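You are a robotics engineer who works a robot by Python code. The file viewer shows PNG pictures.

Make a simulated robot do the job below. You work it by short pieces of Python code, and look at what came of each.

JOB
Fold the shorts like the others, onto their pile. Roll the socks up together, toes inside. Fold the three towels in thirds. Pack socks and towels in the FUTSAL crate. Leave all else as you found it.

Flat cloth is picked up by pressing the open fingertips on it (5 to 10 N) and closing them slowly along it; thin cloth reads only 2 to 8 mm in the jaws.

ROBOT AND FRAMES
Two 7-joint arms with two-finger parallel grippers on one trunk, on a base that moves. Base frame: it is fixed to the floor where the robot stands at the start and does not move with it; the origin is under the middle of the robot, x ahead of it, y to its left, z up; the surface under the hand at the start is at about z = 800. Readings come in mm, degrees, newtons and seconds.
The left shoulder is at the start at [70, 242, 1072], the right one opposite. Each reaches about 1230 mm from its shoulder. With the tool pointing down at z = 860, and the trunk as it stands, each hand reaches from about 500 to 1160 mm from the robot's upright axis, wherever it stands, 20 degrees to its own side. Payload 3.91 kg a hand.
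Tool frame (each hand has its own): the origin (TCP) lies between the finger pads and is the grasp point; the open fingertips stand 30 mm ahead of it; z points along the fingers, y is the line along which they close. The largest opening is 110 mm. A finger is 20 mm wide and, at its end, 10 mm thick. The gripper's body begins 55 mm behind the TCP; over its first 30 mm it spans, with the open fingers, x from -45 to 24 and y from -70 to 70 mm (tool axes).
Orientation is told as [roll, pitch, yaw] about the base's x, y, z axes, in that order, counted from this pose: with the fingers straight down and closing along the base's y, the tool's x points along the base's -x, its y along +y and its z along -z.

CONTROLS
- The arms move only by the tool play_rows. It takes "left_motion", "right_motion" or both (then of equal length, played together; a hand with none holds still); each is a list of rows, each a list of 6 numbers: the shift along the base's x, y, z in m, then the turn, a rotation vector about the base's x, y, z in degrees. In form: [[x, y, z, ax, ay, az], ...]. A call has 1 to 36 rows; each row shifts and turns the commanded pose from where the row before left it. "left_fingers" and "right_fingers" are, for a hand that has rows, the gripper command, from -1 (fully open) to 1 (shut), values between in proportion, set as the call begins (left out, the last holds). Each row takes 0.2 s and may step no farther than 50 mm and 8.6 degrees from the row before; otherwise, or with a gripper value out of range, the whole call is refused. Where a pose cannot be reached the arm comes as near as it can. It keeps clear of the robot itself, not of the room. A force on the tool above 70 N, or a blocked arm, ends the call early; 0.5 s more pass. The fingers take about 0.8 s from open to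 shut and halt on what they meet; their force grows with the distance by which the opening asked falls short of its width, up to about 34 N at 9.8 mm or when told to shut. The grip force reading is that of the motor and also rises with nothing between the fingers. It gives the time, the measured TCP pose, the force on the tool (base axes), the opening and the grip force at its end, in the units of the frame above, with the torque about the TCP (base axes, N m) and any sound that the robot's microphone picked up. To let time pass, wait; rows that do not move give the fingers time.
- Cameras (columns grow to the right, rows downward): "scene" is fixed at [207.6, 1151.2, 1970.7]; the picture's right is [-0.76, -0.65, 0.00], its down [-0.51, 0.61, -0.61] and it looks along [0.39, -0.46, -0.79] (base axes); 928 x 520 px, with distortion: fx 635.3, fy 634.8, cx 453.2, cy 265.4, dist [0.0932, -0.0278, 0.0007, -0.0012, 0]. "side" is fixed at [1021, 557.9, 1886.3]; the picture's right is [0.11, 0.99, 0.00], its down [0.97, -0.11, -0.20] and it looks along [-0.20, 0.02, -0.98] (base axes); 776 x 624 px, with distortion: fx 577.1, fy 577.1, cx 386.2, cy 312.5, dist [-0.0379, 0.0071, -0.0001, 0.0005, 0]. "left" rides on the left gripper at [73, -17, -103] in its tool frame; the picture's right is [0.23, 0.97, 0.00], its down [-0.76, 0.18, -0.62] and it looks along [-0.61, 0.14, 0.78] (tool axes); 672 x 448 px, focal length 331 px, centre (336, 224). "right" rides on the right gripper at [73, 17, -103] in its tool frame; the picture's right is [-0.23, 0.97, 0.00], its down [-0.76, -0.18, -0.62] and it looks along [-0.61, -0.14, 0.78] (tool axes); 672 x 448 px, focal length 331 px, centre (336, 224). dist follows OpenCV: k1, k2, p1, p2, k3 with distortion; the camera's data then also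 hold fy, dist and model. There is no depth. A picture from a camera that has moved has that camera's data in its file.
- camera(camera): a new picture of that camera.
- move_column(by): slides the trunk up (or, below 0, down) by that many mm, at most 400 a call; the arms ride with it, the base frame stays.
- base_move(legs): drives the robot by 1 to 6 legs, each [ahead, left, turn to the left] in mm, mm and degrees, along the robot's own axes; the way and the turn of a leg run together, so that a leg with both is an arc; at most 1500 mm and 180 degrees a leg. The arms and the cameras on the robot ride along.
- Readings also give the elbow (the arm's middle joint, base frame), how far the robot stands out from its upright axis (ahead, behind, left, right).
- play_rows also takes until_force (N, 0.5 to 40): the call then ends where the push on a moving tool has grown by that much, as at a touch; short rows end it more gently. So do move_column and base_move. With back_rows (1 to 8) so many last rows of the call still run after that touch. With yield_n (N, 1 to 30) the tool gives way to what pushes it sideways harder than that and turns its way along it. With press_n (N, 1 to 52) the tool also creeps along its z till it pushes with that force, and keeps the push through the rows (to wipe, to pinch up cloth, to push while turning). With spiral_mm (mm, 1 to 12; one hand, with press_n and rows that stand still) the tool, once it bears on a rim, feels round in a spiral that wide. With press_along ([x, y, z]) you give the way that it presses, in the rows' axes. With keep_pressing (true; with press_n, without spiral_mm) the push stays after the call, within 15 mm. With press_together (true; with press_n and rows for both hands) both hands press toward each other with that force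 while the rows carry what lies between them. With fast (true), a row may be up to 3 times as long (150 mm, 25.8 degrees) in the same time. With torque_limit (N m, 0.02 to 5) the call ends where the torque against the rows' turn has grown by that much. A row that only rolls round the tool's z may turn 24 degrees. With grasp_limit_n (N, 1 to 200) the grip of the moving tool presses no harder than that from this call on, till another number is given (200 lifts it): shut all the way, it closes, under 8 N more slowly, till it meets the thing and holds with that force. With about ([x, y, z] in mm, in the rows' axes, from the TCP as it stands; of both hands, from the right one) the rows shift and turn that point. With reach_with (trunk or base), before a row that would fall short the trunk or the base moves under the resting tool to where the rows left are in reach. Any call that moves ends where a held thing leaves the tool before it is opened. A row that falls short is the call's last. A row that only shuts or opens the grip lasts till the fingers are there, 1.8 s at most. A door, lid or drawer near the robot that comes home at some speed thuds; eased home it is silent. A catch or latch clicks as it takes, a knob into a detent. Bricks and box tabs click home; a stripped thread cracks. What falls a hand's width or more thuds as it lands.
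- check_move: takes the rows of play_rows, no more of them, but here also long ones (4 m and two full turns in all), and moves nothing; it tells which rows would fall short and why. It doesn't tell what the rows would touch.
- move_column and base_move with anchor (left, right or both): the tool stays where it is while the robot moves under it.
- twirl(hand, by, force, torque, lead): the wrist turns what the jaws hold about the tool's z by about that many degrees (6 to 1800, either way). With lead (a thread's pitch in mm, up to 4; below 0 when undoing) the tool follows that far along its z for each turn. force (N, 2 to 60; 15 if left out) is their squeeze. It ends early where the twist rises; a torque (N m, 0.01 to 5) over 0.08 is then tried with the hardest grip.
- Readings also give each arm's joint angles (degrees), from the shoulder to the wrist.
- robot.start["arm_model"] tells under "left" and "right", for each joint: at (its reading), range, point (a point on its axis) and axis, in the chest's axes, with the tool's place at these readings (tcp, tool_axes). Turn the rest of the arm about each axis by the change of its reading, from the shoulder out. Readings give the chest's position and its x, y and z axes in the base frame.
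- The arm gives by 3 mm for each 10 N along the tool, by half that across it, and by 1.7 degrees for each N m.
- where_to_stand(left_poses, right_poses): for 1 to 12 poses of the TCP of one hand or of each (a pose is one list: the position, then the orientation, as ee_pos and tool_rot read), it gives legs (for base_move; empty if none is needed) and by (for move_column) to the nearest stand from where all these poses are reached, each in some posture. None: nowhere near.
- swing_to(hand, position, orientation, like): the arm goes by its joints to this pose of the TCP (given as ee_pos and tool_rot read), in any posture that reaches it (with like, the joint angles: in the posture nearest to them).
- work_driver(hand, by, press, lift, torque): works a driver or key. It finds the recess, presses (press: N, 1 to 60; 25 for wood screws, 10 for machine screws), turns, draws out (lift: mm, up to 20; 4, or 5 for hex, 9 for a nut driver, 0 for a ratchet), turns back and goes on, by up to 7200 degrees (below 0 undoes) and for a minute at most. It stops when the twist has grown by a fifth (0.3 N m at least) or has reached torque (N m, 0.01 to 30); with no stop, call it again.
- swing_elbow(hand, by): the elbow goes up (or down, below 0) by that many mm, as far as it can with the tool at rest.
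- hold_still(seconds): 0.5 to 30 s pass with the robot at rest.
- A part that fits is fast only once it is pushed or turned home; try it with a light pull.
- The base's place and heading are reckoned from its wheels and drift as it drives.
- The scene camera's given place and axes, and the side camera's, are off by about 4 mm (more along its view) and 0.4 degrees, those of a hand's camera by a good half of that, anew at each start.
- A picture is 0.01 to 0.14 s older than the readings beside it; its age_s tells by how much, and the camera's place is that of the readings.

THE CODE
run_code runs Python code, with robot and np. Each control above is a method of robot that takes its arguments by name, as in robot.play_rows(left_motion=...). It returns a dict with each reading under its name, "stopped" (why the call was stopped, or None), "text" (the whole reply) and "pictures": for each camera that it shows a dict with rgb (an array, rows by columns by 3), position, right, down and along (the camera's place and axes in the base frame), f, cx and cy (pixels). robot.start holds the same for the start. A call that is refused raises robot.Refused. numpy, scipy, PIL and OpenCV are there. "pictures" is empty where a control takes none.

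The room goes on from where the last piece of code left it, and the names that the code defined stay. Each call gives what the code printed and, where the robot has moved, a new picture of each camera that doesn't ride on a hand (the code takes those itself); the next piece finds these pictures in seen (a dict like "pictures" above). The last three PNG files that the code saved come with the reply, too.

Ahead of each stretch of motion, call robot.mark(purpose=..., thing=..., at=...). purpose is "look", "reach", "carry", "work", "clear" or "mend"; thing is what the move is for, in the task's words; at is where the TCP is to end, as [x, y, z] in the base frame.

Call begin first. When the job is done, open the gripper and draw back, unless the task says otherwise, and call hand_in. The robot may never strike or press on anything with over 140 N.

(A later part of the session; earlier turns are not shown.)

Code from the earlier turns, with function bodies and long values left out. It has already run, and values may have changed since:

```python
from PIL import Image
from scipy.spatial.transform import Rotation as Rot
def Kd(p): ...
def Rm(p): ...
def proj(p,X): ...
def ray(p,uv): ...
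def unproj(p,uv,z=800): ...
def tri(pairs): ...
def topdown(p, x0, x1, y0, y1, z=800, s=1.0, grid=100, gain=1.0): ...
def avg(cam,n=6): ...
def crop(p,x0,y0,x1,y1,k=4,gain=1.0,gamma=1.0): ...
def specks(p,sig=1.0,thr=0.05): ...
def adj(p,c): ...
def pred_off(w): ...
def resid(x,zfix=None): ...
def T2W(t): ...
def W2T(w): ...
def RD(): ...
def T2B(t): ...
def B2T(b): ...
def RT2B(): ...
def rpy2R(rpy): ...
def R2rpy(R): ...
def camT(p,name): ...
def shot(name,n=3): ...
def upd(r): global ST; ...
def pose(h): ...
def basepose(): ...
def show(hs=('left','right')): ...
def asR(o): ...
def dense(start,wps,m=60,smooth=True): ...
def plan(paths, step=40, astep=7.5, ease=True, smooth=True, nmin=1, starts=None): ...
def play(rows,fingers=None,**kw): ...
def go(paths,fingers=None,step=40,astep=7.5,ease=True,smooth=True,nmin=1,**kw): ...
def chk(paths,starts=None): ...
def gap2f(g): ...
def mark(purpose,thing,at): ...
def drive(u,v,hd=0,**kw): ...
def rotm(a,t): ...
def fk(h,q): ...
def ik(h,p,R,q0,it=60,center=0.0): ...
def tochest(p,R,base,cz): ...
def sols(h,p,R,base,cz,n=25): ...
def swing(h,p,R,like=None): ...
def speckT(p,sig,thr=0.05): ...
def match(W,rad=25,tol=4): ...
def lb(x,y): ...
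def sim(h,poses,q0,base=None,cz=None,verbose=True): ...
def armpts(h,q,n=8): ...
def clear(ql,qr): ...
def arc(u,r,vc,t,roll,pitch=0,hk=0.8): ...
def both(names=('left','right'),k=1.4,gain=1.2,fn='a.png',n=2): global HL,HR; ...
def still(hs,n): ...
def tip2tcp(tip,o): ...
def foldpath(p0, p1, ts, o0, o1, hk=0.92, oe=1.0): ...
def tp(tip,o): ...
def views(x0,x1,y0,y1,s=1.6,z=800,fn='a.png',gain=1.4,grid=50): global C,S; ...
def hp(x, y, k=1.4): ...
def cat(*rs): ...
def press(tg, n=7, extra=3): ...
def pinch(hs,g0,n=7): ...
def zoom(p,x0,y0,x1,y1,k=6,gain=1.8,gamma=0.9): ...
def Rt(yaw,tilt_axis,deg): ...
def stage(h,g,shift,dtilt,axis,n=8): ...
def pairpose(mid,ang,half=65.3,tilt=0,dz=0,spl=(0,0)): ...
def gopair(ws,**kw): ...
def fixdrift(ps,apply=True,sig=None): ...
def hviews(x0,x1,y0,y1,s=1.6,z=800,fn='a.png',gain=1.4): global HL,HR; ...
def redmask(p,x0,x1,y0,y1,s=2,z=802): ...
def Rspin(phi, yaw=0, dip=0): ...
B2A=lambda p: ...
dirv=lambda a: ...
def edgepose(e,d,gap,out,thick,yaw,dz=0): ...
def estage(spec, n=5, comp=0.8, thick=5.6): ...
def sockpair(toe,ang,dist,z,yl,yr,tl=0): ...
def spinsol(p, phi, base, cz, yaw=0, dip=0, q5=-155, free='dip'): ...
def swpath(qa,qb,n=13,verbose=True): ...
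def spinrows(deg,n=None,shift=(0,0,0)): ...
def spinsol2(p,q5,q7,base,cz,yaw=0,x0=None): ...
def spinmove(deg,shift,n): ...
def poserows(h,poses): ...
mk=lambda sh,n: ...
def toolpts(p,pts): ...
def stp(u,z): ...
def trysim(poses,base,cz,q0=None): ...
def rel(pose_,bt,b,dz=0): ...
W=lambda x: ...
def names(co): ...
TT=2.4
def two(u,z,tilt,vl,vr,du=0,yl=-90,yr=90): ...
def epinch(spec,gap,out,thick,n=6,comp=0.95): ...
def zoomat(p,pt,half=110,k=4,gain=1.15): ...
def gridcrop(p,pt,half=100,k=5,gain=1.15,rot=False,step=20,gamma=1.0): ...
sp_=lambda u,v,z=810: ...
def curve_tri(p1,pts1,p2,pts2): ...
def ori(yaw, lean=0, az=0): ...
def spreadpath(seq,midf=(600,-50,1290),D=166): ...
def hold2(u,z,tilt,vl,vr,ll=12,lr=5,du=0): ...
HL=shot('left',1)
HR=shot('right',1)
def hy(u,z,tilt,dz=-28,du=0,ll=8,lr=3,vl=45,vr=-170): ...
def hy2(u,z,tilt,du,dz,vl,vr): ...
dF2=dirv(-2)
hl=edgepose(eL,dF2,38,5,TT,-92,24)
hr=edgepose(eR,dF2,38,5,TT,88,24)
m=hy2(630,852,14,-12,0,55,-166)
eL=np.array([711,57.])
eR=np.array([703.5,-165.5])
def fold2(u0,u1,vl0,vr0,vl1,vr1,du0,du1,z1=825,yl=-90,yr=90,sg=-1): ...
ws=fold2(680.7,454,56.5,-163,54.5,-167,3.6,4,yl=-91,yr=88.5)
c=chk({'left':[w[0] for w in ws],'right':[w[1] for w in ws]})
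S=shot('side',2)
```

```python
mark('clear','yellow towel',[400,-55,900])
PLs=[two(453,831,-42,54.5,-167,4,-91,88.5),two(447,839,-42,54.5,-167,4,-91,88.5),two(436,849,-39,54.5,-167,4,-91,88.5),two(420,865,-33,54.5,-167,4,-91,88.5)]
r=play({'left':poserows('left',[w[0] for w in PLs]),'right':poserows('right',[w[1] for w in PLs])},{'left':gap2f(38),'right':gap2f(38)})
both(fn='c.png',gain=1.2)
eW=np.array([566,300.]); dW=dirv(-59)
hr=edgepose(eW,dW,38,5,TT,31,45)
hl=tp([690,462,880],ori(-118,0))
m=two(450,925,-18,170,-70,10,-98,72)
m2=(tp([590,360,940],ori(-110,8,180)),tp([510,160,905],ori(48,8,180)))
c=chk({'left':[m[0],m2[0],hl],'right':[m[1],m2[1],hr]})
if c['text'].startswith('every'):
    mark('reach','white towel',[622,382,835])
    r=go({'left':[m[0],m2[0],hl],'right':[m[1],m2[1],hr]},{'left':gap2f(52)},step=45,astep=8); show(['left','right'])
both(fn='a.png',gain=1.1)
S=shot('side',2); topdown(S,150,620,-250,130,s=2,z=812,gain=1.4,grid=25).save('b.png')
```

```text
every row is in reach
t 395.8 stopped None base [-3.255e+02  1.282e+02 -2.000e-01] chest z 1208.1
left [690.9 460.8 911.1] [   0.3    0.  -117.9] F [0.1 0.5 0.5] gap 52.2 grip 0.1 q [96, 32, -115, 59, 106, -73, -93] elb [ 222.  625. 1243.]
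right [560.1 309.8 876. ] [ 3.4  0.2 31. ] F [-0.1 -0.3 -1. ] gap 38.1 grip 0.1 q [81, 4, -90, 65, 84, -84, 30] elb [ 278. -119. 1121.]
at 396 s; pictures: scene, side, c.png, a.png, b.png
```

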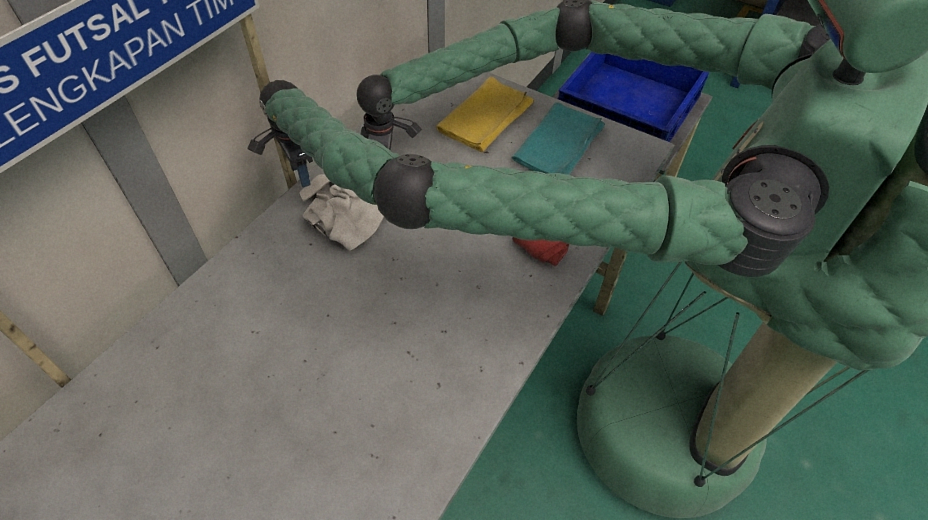

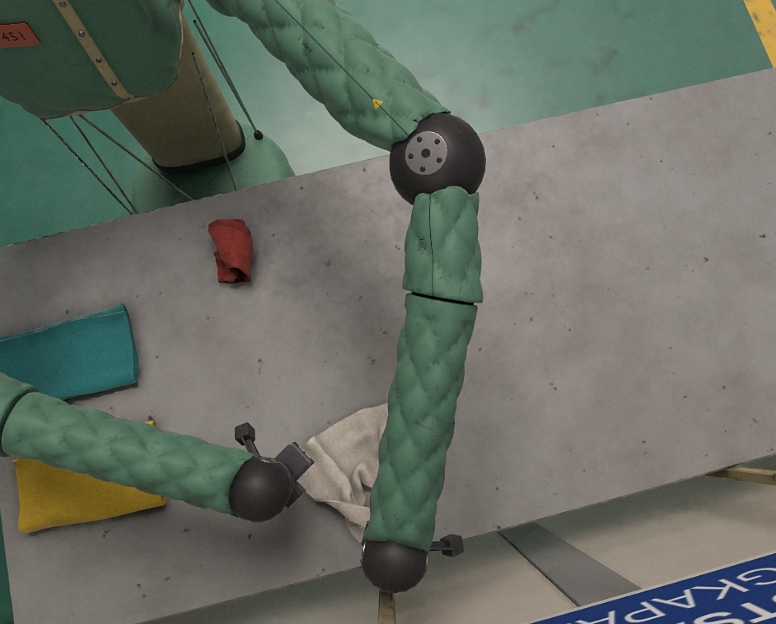

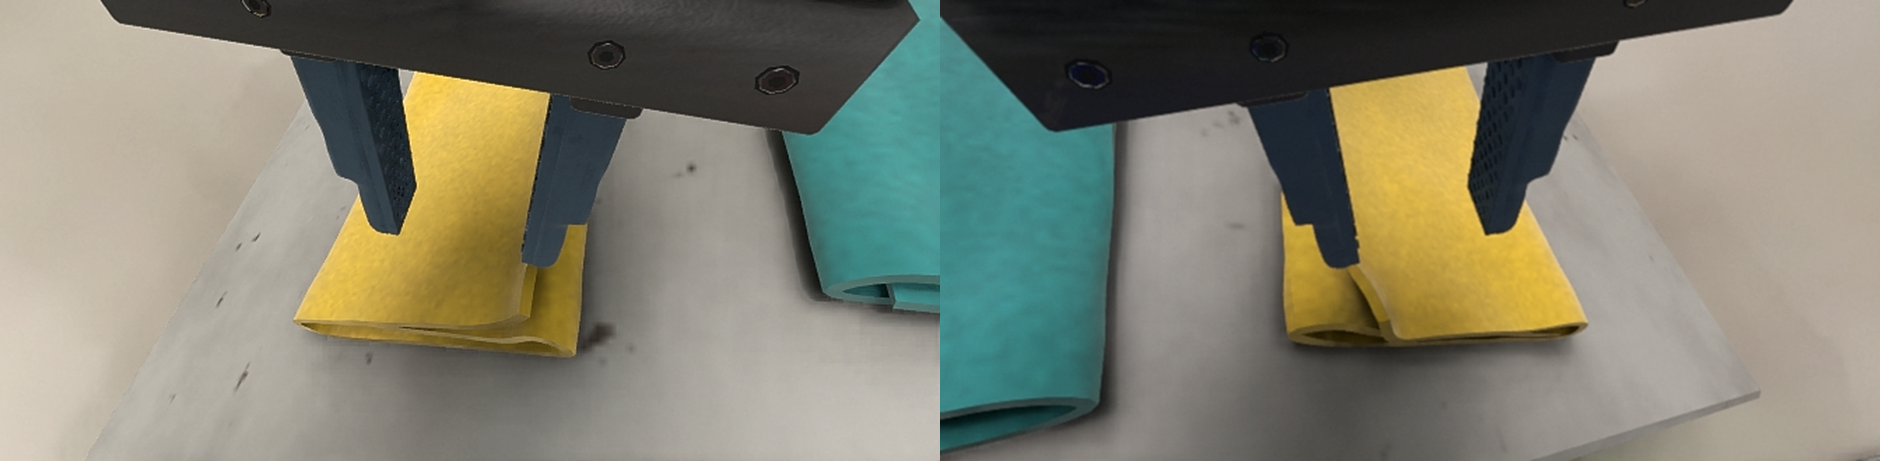

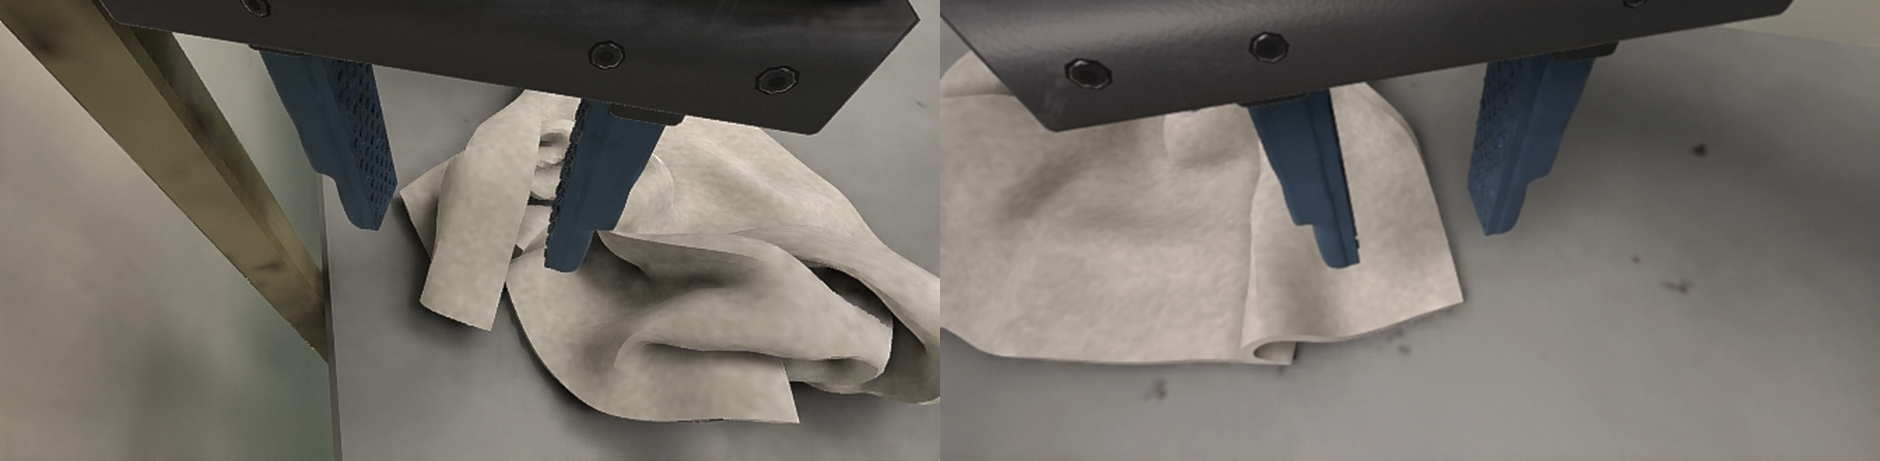

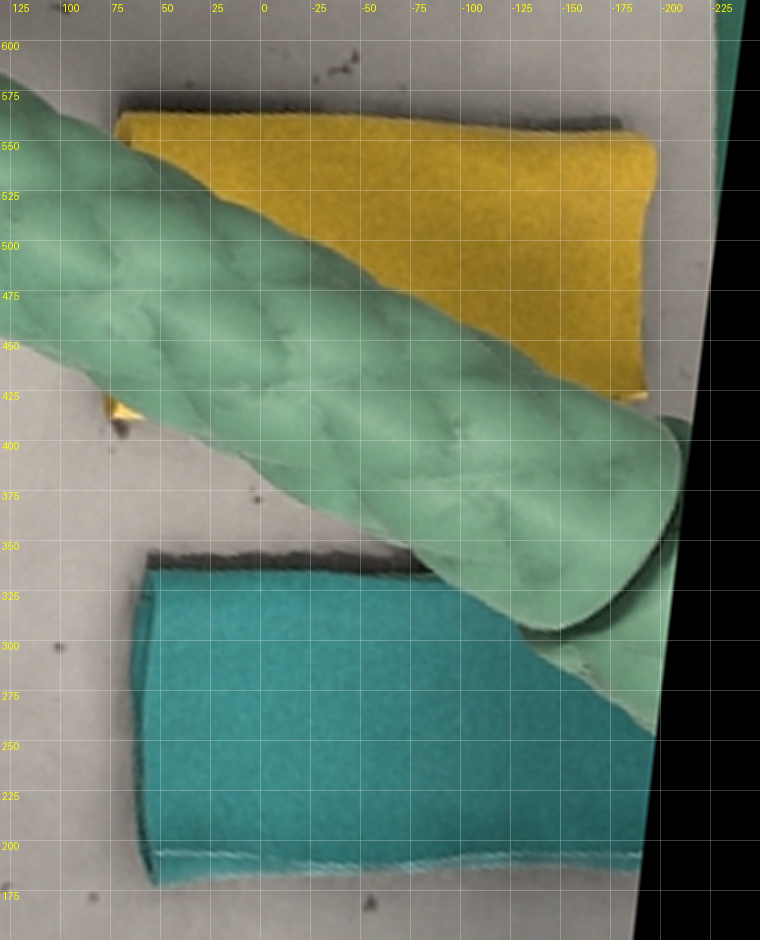

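```python
f14=lambda x,y:(672-x/1.4-0.5,330-y/1.4-0.5)
print('W3',tri([(HL,f14(491,331)),(S,sp_(684,476))]))
print('end',tri([(HL,f14(420,301)),(S,sp_(712,457))]))
print('W4',tri([(HL,f14(401,190)),(S,sp_(710,393))]))
print('W2',tri([(HL,f14(798,422)),(S,sp_(600,538))]))
print('short edge'); curve_tri(HL,[f14(498,305),f14(507,270),f14(518,235),f14(530,190),f14(538,150)],S,[sp_(684,476),sp_(668,447),sp_(650,410),sp_(632,370),sp_(622,334)])
print('body edge'); curve_tri(HL,[f14(507,287),f14(520,330),f14(550,375)],S,[sp_(665,440),sp_(670,455),sp_(667,490),sp_(655,513)])
Image.fromarray(np.hstack([np.array(topdown(HL,630,750,400,520,s=7,z=812,gain=1.1,grid=10)),np.array(topdown(HR,520,640,260,380,s=7,z=802,gain=1.1,grid=10))])).save('b.png')
gridcrop(HL,[690,440,815],100,5,1.1,True,20,1.2).save('a.png')
```

```text
W3 (array([684.94655447, 475.50142657, 806.73496465]), [np.float64(0.659308620997221), np.float64(0.659308620997124)])
end (array([712.06939443, 456.84884553, 813.11837147]), [np.float64(0.6333423923751074), np.float64(0.6333423923747502)])
W4 (array([710.82758047, 392.62418529, 806.75325562]), [np.float64(0.29595965423191667), np.float64(0.2959596542322171)])
W2 (array([598.34996007, 537.36609182, 835.80688717]), [np.float64(0.49089007636278104), np.float64(0.49089007636259635)])
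short edge
   (315.7857142857143, 111.64285714285714) [678.  462.3 799.1] [0. 0.]
   (309.35714285714283, 136.64285714285714) [670.2 450.2 807.1] [0. 0.]
   (301.5, 161.64285714285714) [663.8 443.  825.5] [0. 0.]
   (292.9285714285714, 193.78571428571428) [655.8 431.5 842.3] [0. 0.]
   (287.21428571428567, 222.35714285714283) [647.3 416.2 849.2] [0. 0.]
body edge
   (309.35714285714283, 124.5) [671.3 455.  798.8] [0.1 0.1]
   (300.07142857142856, 93.78571428571428) [670.6 474.  792.5] [0. 0.]
   (278.6428571428571, 61.64285714285711) [665.2 496.5 797.7] [0.1 0.1]
at 396 s; pictures: b.png, a.png
```

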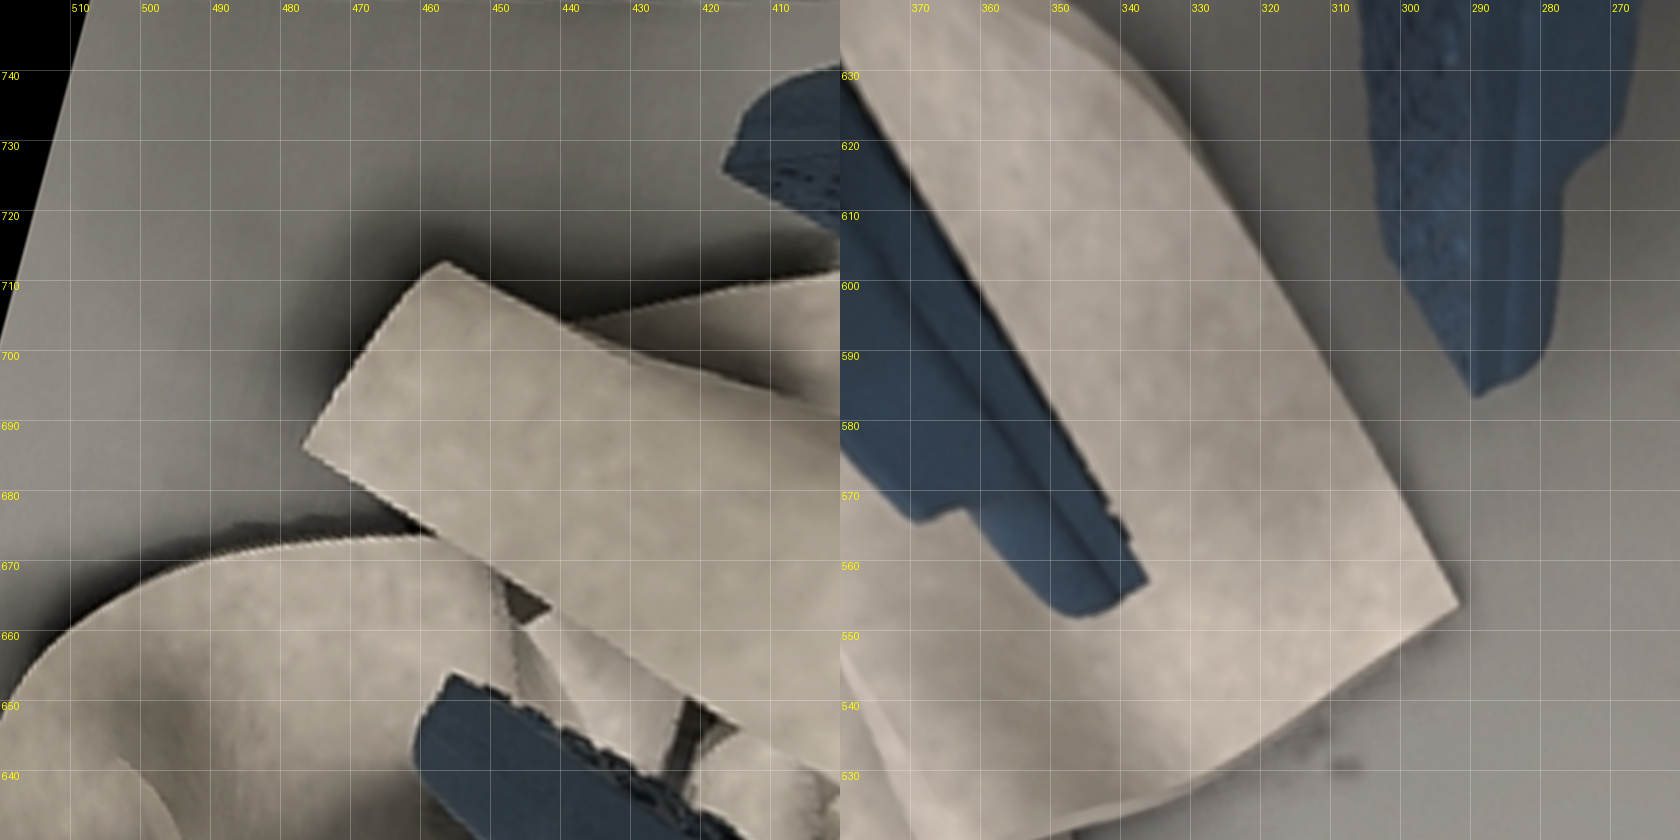

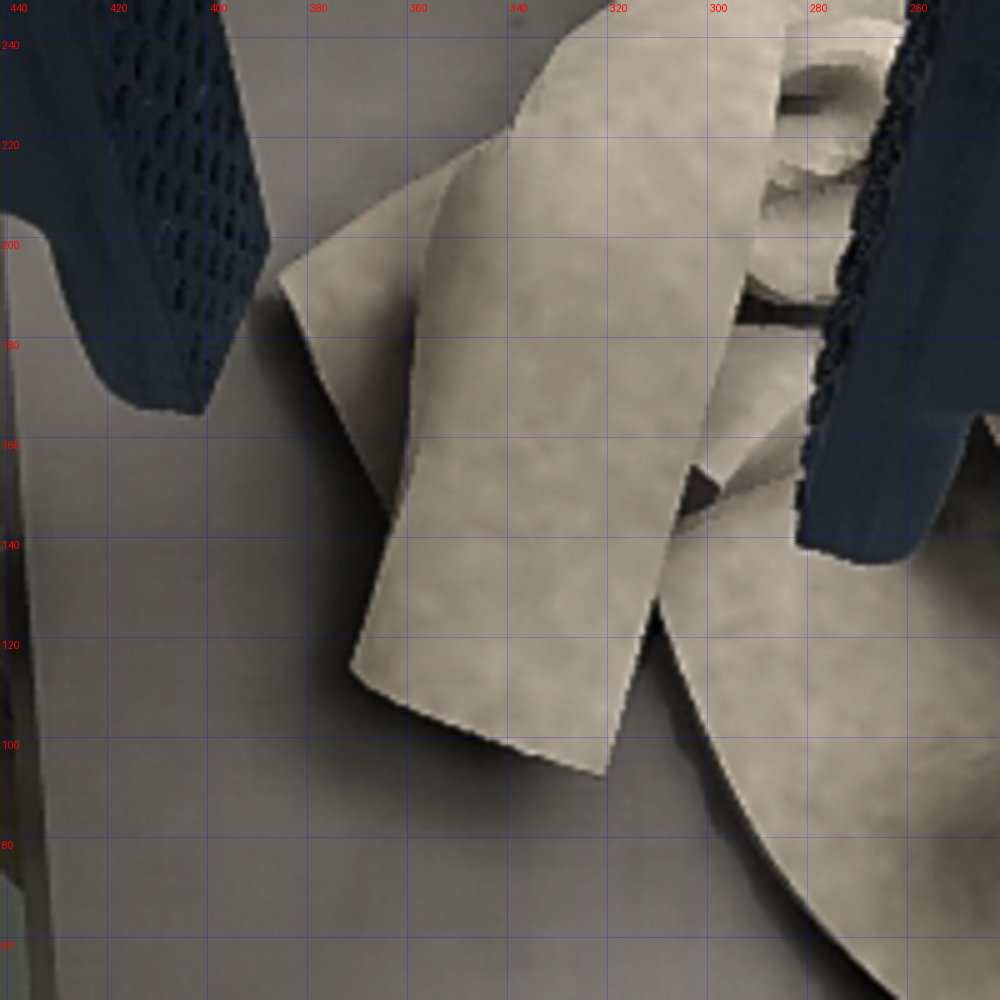

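```python
eW=np.array([567.3,299.7]); dW=dirv(-59.3)
cW=np.array([698.7,466.5])+9*dirv(238)[:2]
RW=ori(-122,0)
mark('reach','white towel',[cW[0],cW[1],836])
r=go({'left':[tp([cW[0],cW[1],835],RW),tp([cW[0],cW[1],805.5],RW)],'right':[edgepose(eW,dW,38,5,TT,30.7,22),edgepose(eW,dW,38,5,TT,30.7,7)]},{'left':gap2f(42)},step=20)
H1=shot('left',1)
r=play(still(['left'],2),{'left':1}); show(['left'])
mark('reach','white towel',[555,320,831])
r=epinch({'right':(eW,dW,30.7)},38,5,2.8)
both(fn='a.png',gain=1.2)
Image.fromarray(np.hstack([np.array(crop(h,200,40,480,280,3,1.2))[::-1,::-1] for h in (H1,HL)])).save('c.png')
```

```text
t 398.6 stopped None base [-3.256e+02  1.281e+02 -2.000e-01] chest z 1207.4
left [692.7 459.1 835.4] [-1.000e-01 -2.000e-01 -1.222e+02] F [-0.1  0.   0.6] gap 4.4 grip 34.2 q [91, 30, -115, 55, 105, -70, -99] elb [ 230.  609. 1198.]
t 399.7 stopped None base [-3.255e+02  1.281e+02 -2.000e-01] chest z 1207.5
right [561.4 310.1 831.8] [ 3.7 -0.1 31. ] F [0.3 0.5 7.7] gap 38.1 grip 0.5 q [78, 4, -90, 63, 82, -81, 28] elb [ 273. -113. 1094.]
t 401.8 stopped None base [-3.256e+02  1.281e+02 -2.000e-01] chest z 1207.4
right [555.6 320.2 832.6] [ 4.8 -0.1 30.9] F [-0.2  0.5  5.3] gap 4.1 grip 34.3 q [78, 3, -90, 63, 83, -81, 29] elb [ 273. -109. 1091.]
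at 402 s; pictures: scene, side, a.png, c.png
```

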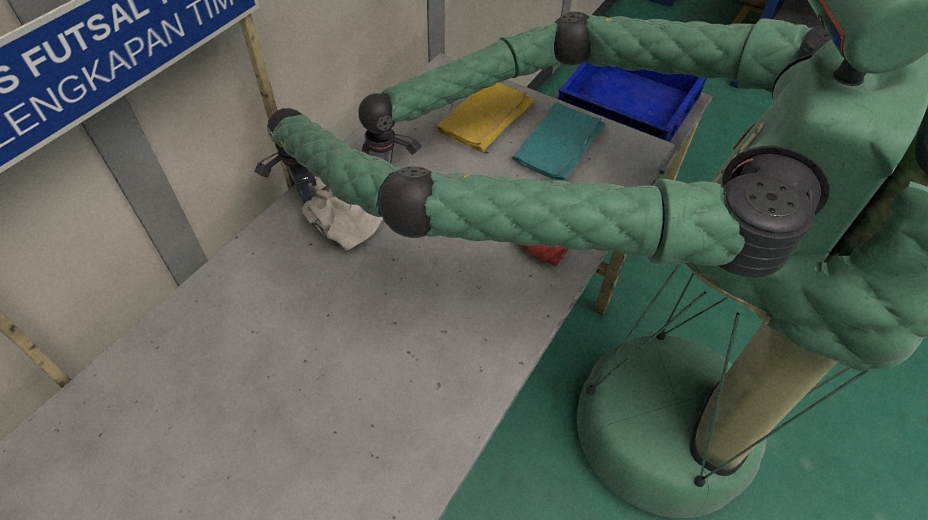

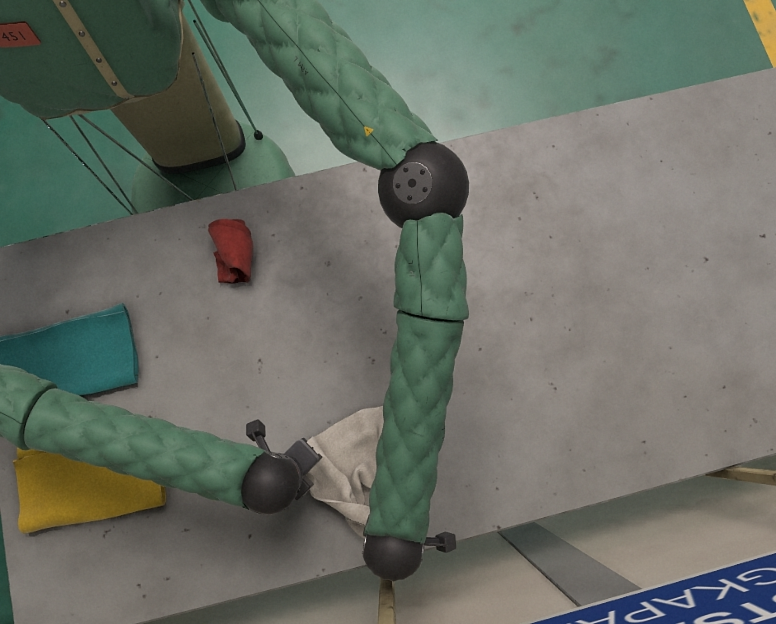

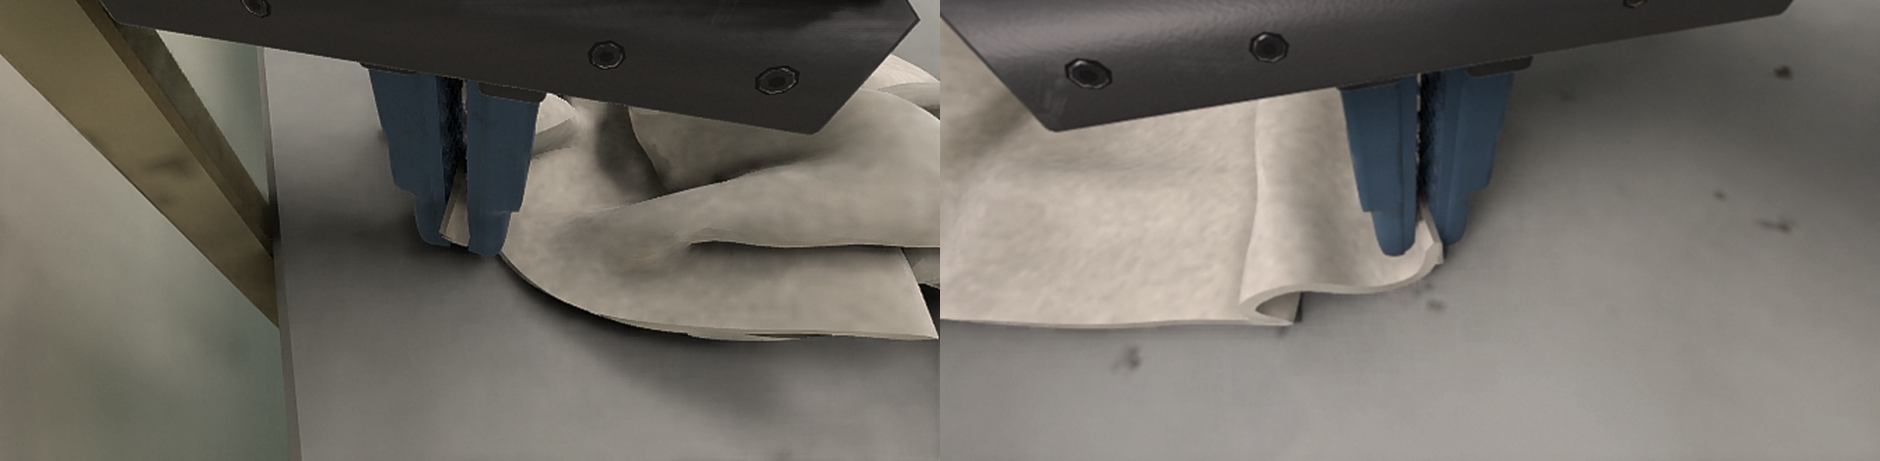

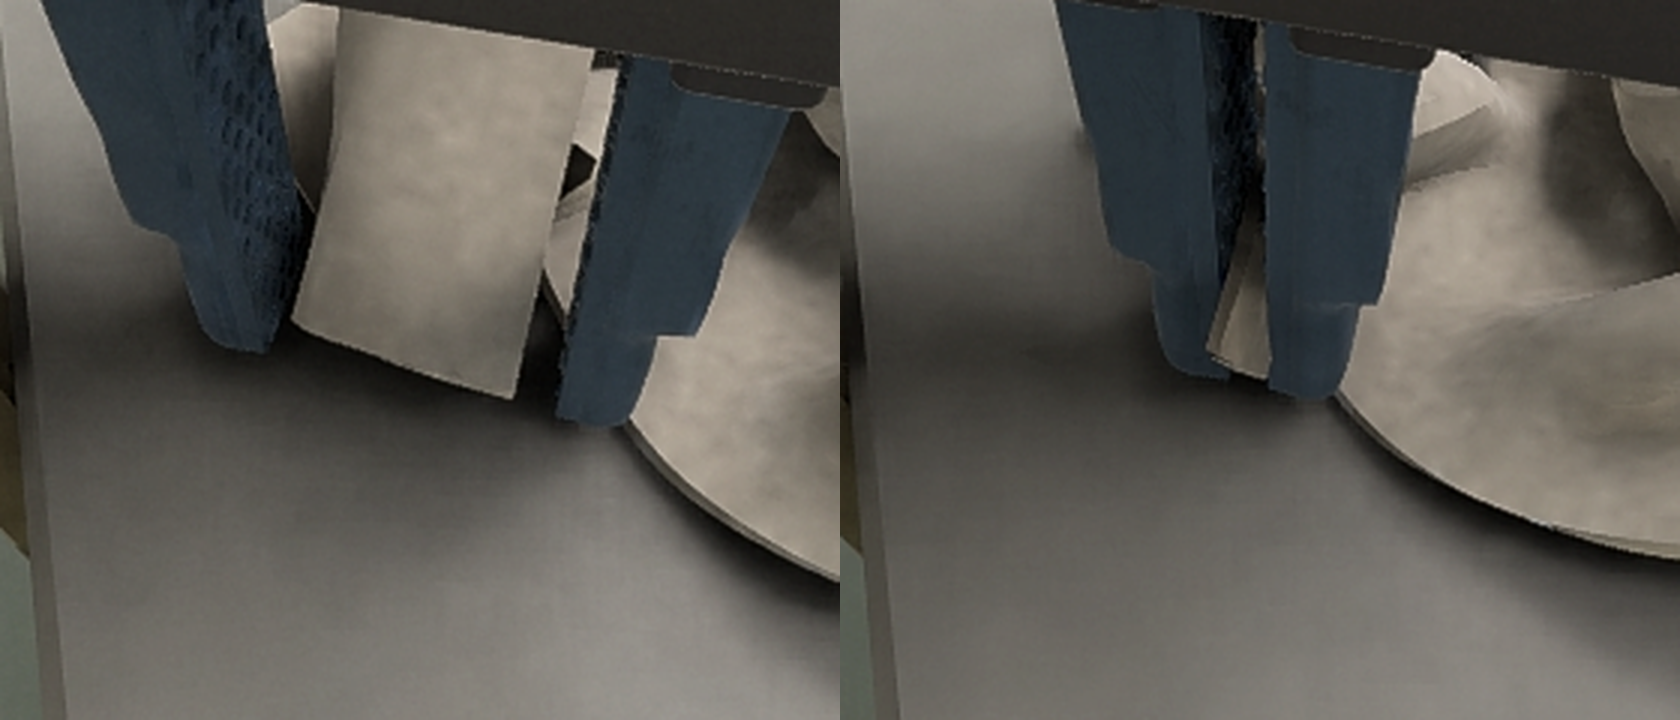

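```python
mark('work','white towel',[630,232,1305])
r=upd(robot.move_column(by=150)); show(['left','right'])
lp=[tp([668,432,1060],ori(-114,4,180)),tp([640,390,1180],ori(-102,9,180)),tp([630,344,1280],ori(-90,14,180))]
rp=[tp([560,262,1060],ori(48,4,180)),tp([590,185,1180],ori(70,9,180)),tp([630,122,1280],ori(90,14,180))]
c=chk({'left':lp,'right':rp})
if c['text'].startswith('every'):
    r=go({'left':lp,'right':rp},step=28,astep=6); r=upd(robot.hold_still(seconds=1.0)); show(['left','right'])
HL=shot('left',1); HR=shot('right',1); S=shot('side',1); C=shot('scene',1)
Image.fromarray(np.hstack([np.clip(HL['rgb'][::-1,::-1]*1.2,0,255).astype(np.uint8),np.clip(HR['rgb'][::-1,::-1]*1.2,0,255).astype(np.uint8)])).resize((1882,627)).save('a.png')
Image.fromarray(np.hstack([np.array(gridcrop(C,[630,232,950],105,4,1.3,False,20,1.2)),np.array(gridcrop(S,[630,232,900],105,4,1.3,False,20,1.2))])).save('c.png')
```

```text
t 404.2 stopped None base [-3.256e+02  1.281e+02 -2.000e-01] chest z 1360.5
left [694.3 459.2 983.8] [-1.000e-01 -2.000e-01 -1.222e+02] F [-0.1  0.  -0.1] gap 4.4 grip 33.7 q [90, 30, -115, 55, 104, -70, -99] elb [ 230.  609. 1349.]
right [555.9 321.2 978. ] [ 4.7  0.1 30.9] F [-0.2  0.1 -0.8] gap 4.1 grip 34.3 q [77, 3, -90, 63, 82, -81, 29] elb [ 272. -108. 1241.]
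every row is in reach
t 409.2 stopped None base [-3.255e+02  1.281e+02 -2.000e-01] chest z 1359.5
left [ 622.   344.5 1310.9] [ 13.8   0.  -90.1] F [ 0.1 -2.  -0.6] gap 4.4 grip 33.6 q [115, 35, -114, 83, 101, -74, -46] elb [ 168.  654. 1544.]
right [ 622.2  122.5 1310.3] [-14.3   0.1  89.8] F [-0.6  2.3  0.1] gap 4.1 grip 33.9 q [98, 21, -86, 77, 83, -90, -34] elb [ 256. -273. 1435.]
at 410 s; pictures: scene, side, a.png, c.png
```

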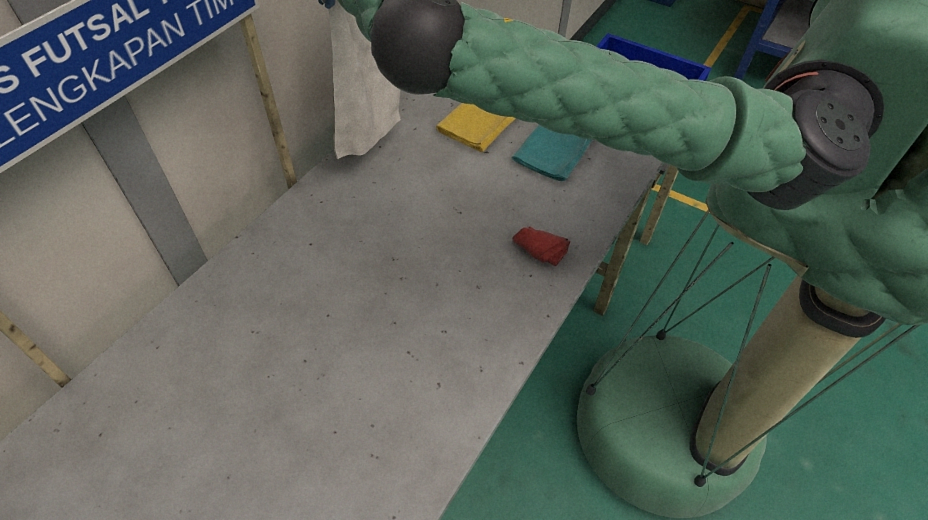

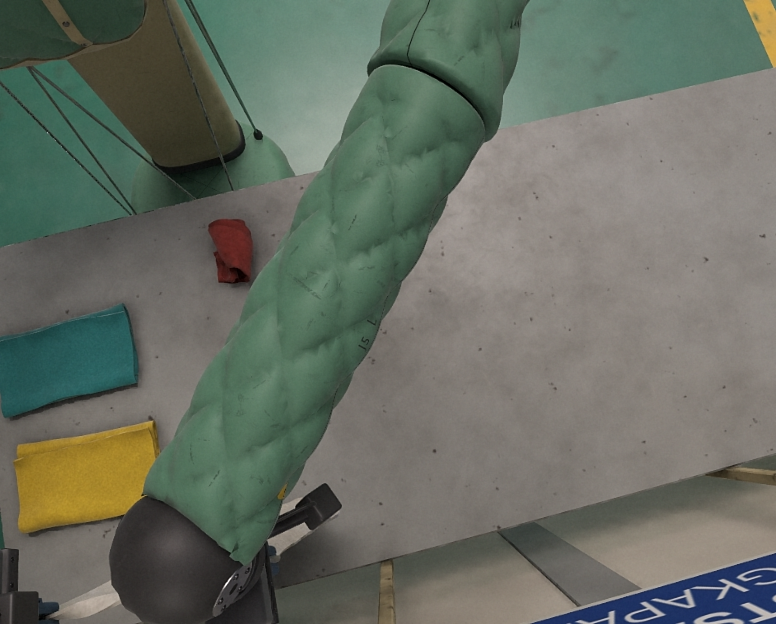

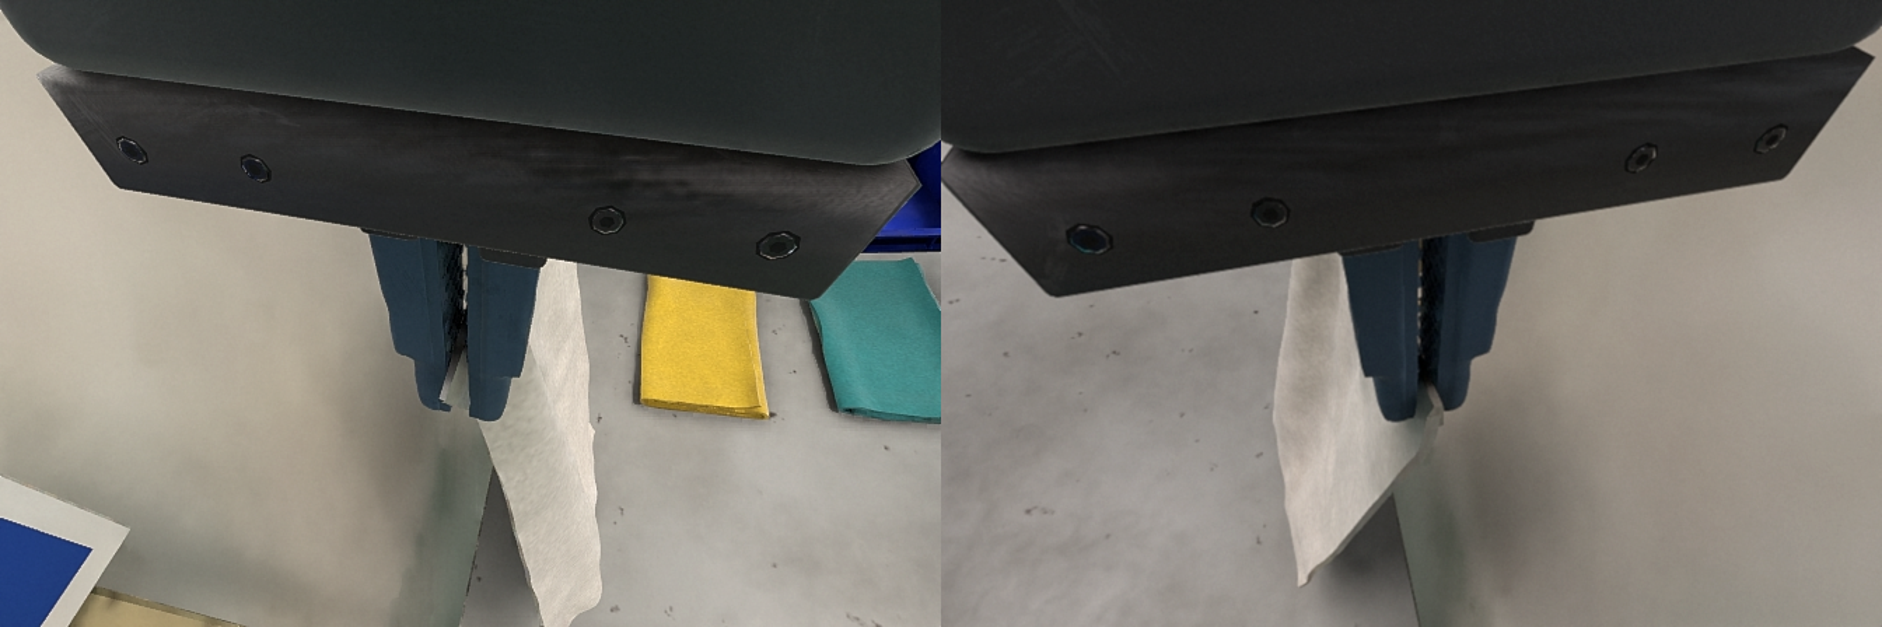

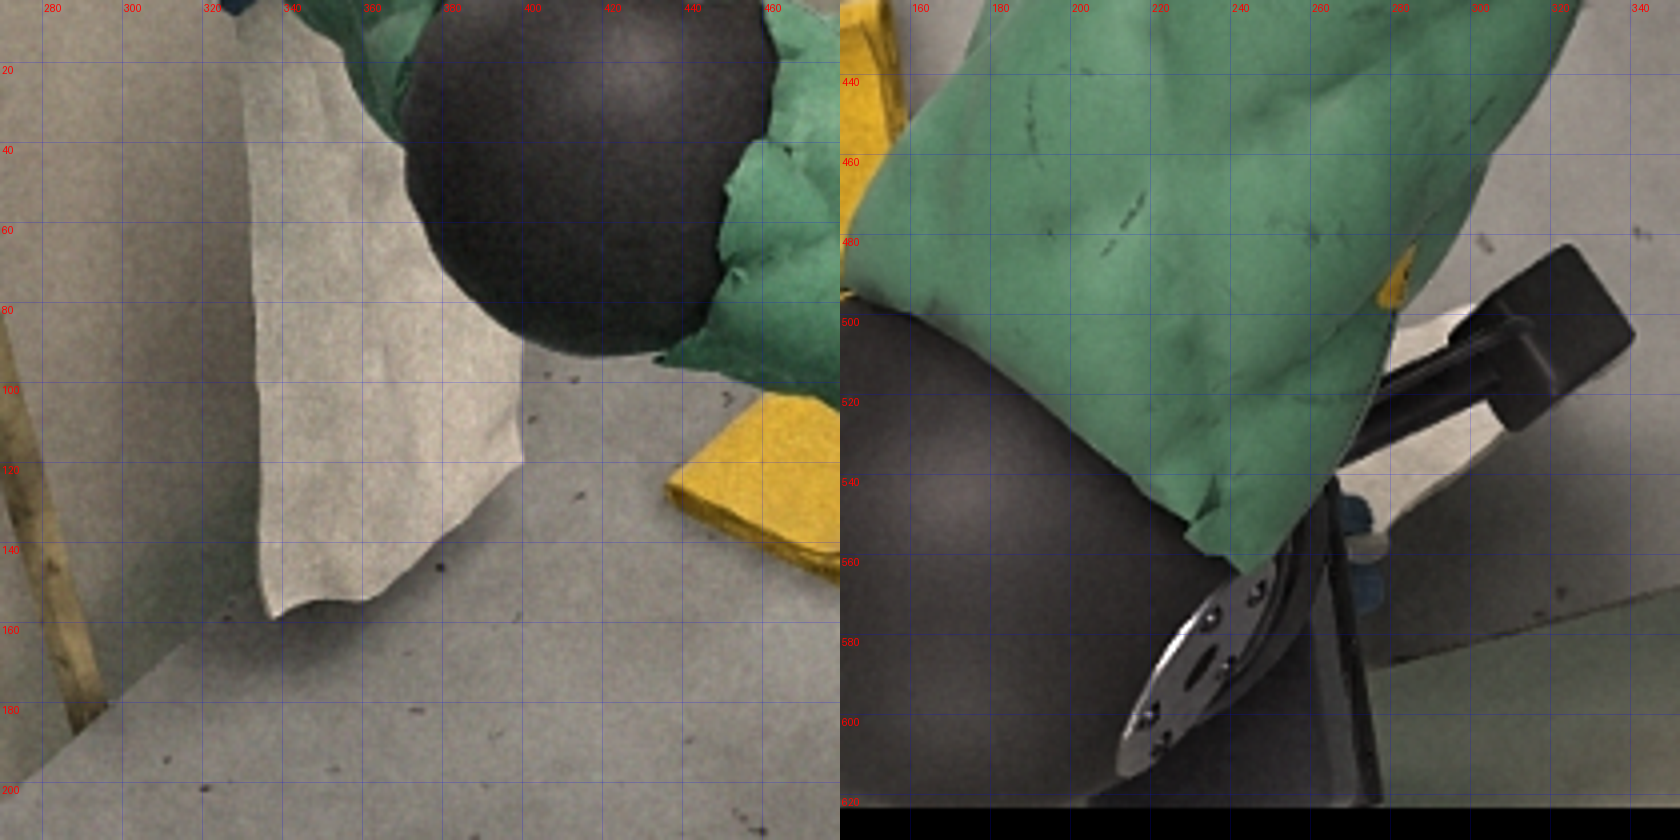

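```python
print('right bottom',tri([(C,(400,120)),(HR,(414,29.5)),(HL,(247,140.5))]))
print('left bottom',tri([(C,(338,159)),(HR,(431.5,152))]))
curve_tri(C,[(338,159),(348,154.5),(362,154.5),(375,144),(388,131)],HR,[(425,200),(432,165),(431,150),(428,110),(424,70),(414,29.5)])
for h in ('left','right'):
    p,R=pose(h); print(h,(p+R[:,2]*30).round(1))
Image.fromarray(np.hstack([np.array(gridcrop(HL,[630,232,1000],130,3,1.1,True,20,1.2)),np.array(gridcrop(HR,[630,232,1000],130,3,1.1,True,20,1.2))])).save('a.png')
```

```text
right bottom (array([621.15057691, 149.11641295, 866.34956098]), [np.float64(0.7721537628988631), np.float64(4.144512101543928), np.float64(4.51163688630147)])
left bottom (array([632.27190412, 354.01482547, 873.75629523]), [np.float64(24.136866014170632), np.float64(24.13686601417065)])
   (338, 159) [622.3 394.1 919.3] [0.2 0.2]
   (348, 154.5) [615.5 366.2 915.6] [0.1 0.1]
   (362, 154.5) [611.9 321.9 883.1] [0.1 0.1]
   (375, 144) [612.8 268.7 876.8] [0.1 0.1]
   (388, 131) [614.5 211.2 876.6] [0. 0.]
left [ 629.2  344.5 1281.8]
right [ 629.6  122.4 1281.2]
at 410 s; pictures: a.png
```

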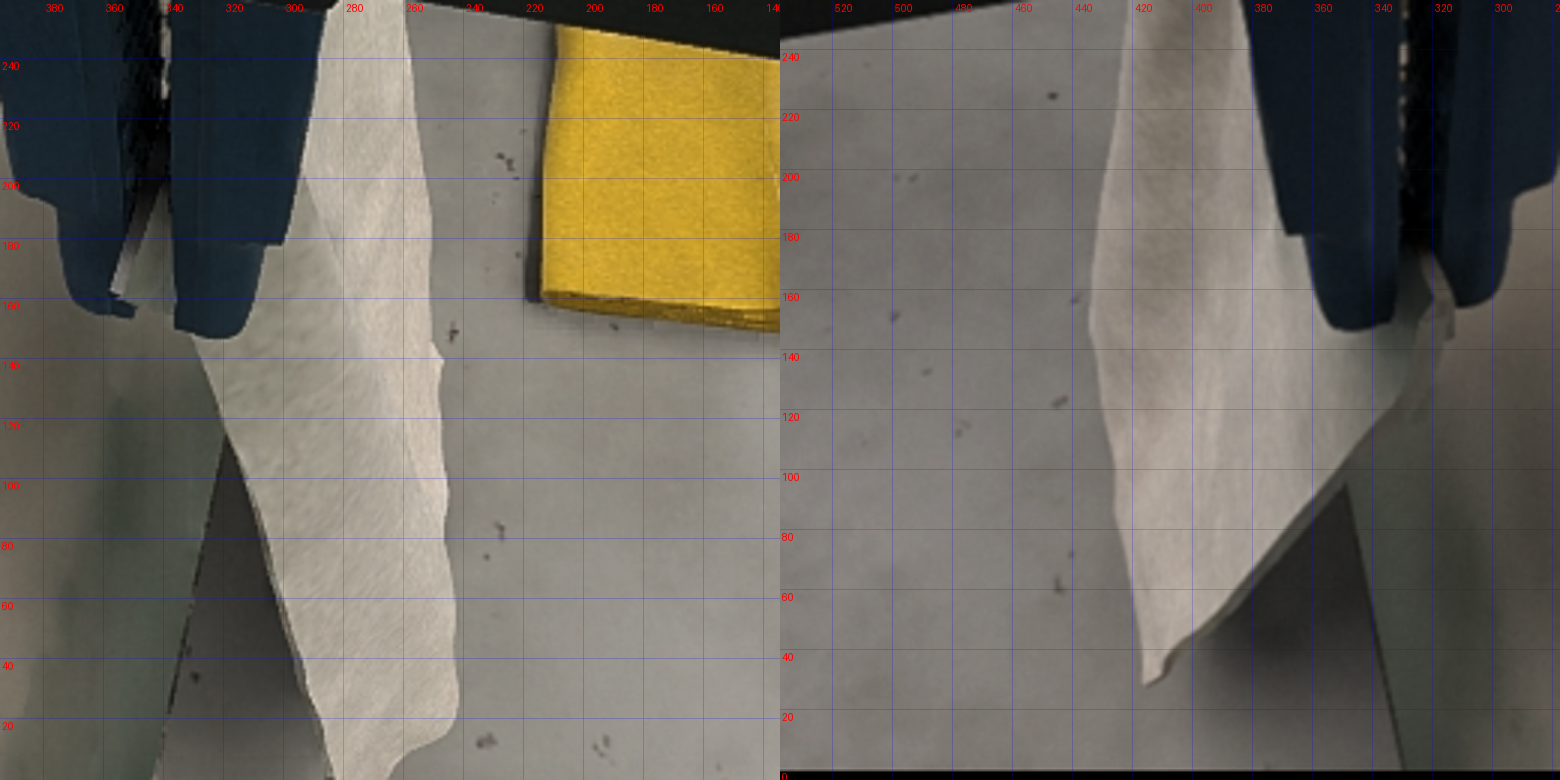

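```python
def hw(u,z,tilt,dzl=-26,dul=0,vl=348,vr=131):
    Ty=Rot.from_euler('y',tilt,degrees=True).as_matrix()
    return tp([u+dul,vl,z+dzl],Ty@ori(-90)),tp([u,vr,z],Ty@ori(90))
lay=[hw(636,1266,-18,-20),hw(636,1245,-21),hw(620,1222,-23),hw(593,1201,-23),hw(538,1174,-22),hw(453,1124,-19),hw(368,1041,-15),hw(308,981,-11),hw(258,929,-6)]
c=chk({'left':[w[0] for w in lay],'right':[w[1] for w in lay]})
if c['text'].startswith('every'):
    mark('work','white towel',(lay[-1][0][0]+lay[-1][1][0])/2)
    r=gopair(lay[:2],step=9)
    r=gopair(lay[2:],step=24); show(['left','right'])
    both(fn='a.png',gain=1.1)
    S=shot('side',2); C=shot('scene',2)
    Image.fromarray(np.hstack([np.array(topdown(p,200,660,50,430,s=2,z=803,gain=1.2,grid=25)) for p in (S,C)])).save('b.png')
```

```text
every row is in reach
t 419.1 stopped None base [-3.256e+02  1.281e+02 -2.000e-01] chest z 1359.4
left [255.  347.9 933.5] [  6.1  -0.1 -89.9] F [ 0.4 -0.2  0.1] gap 4.4 grip 33.6 q [93, 51, -124, 127, 64, -63, -8] elb [ 106.  775. 1359.]
right [254.6 131.2 957.9] [-6.1 -0.1 90. ] F [-0.3 -0.1 -0.3] gap 4.1 grip 34.3 q [77, 31, -101, 121, 64, -81, 4] elb [ 210. -363. 1243.]
at 419 s; pictures: scene, side, a.png, b.png
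```

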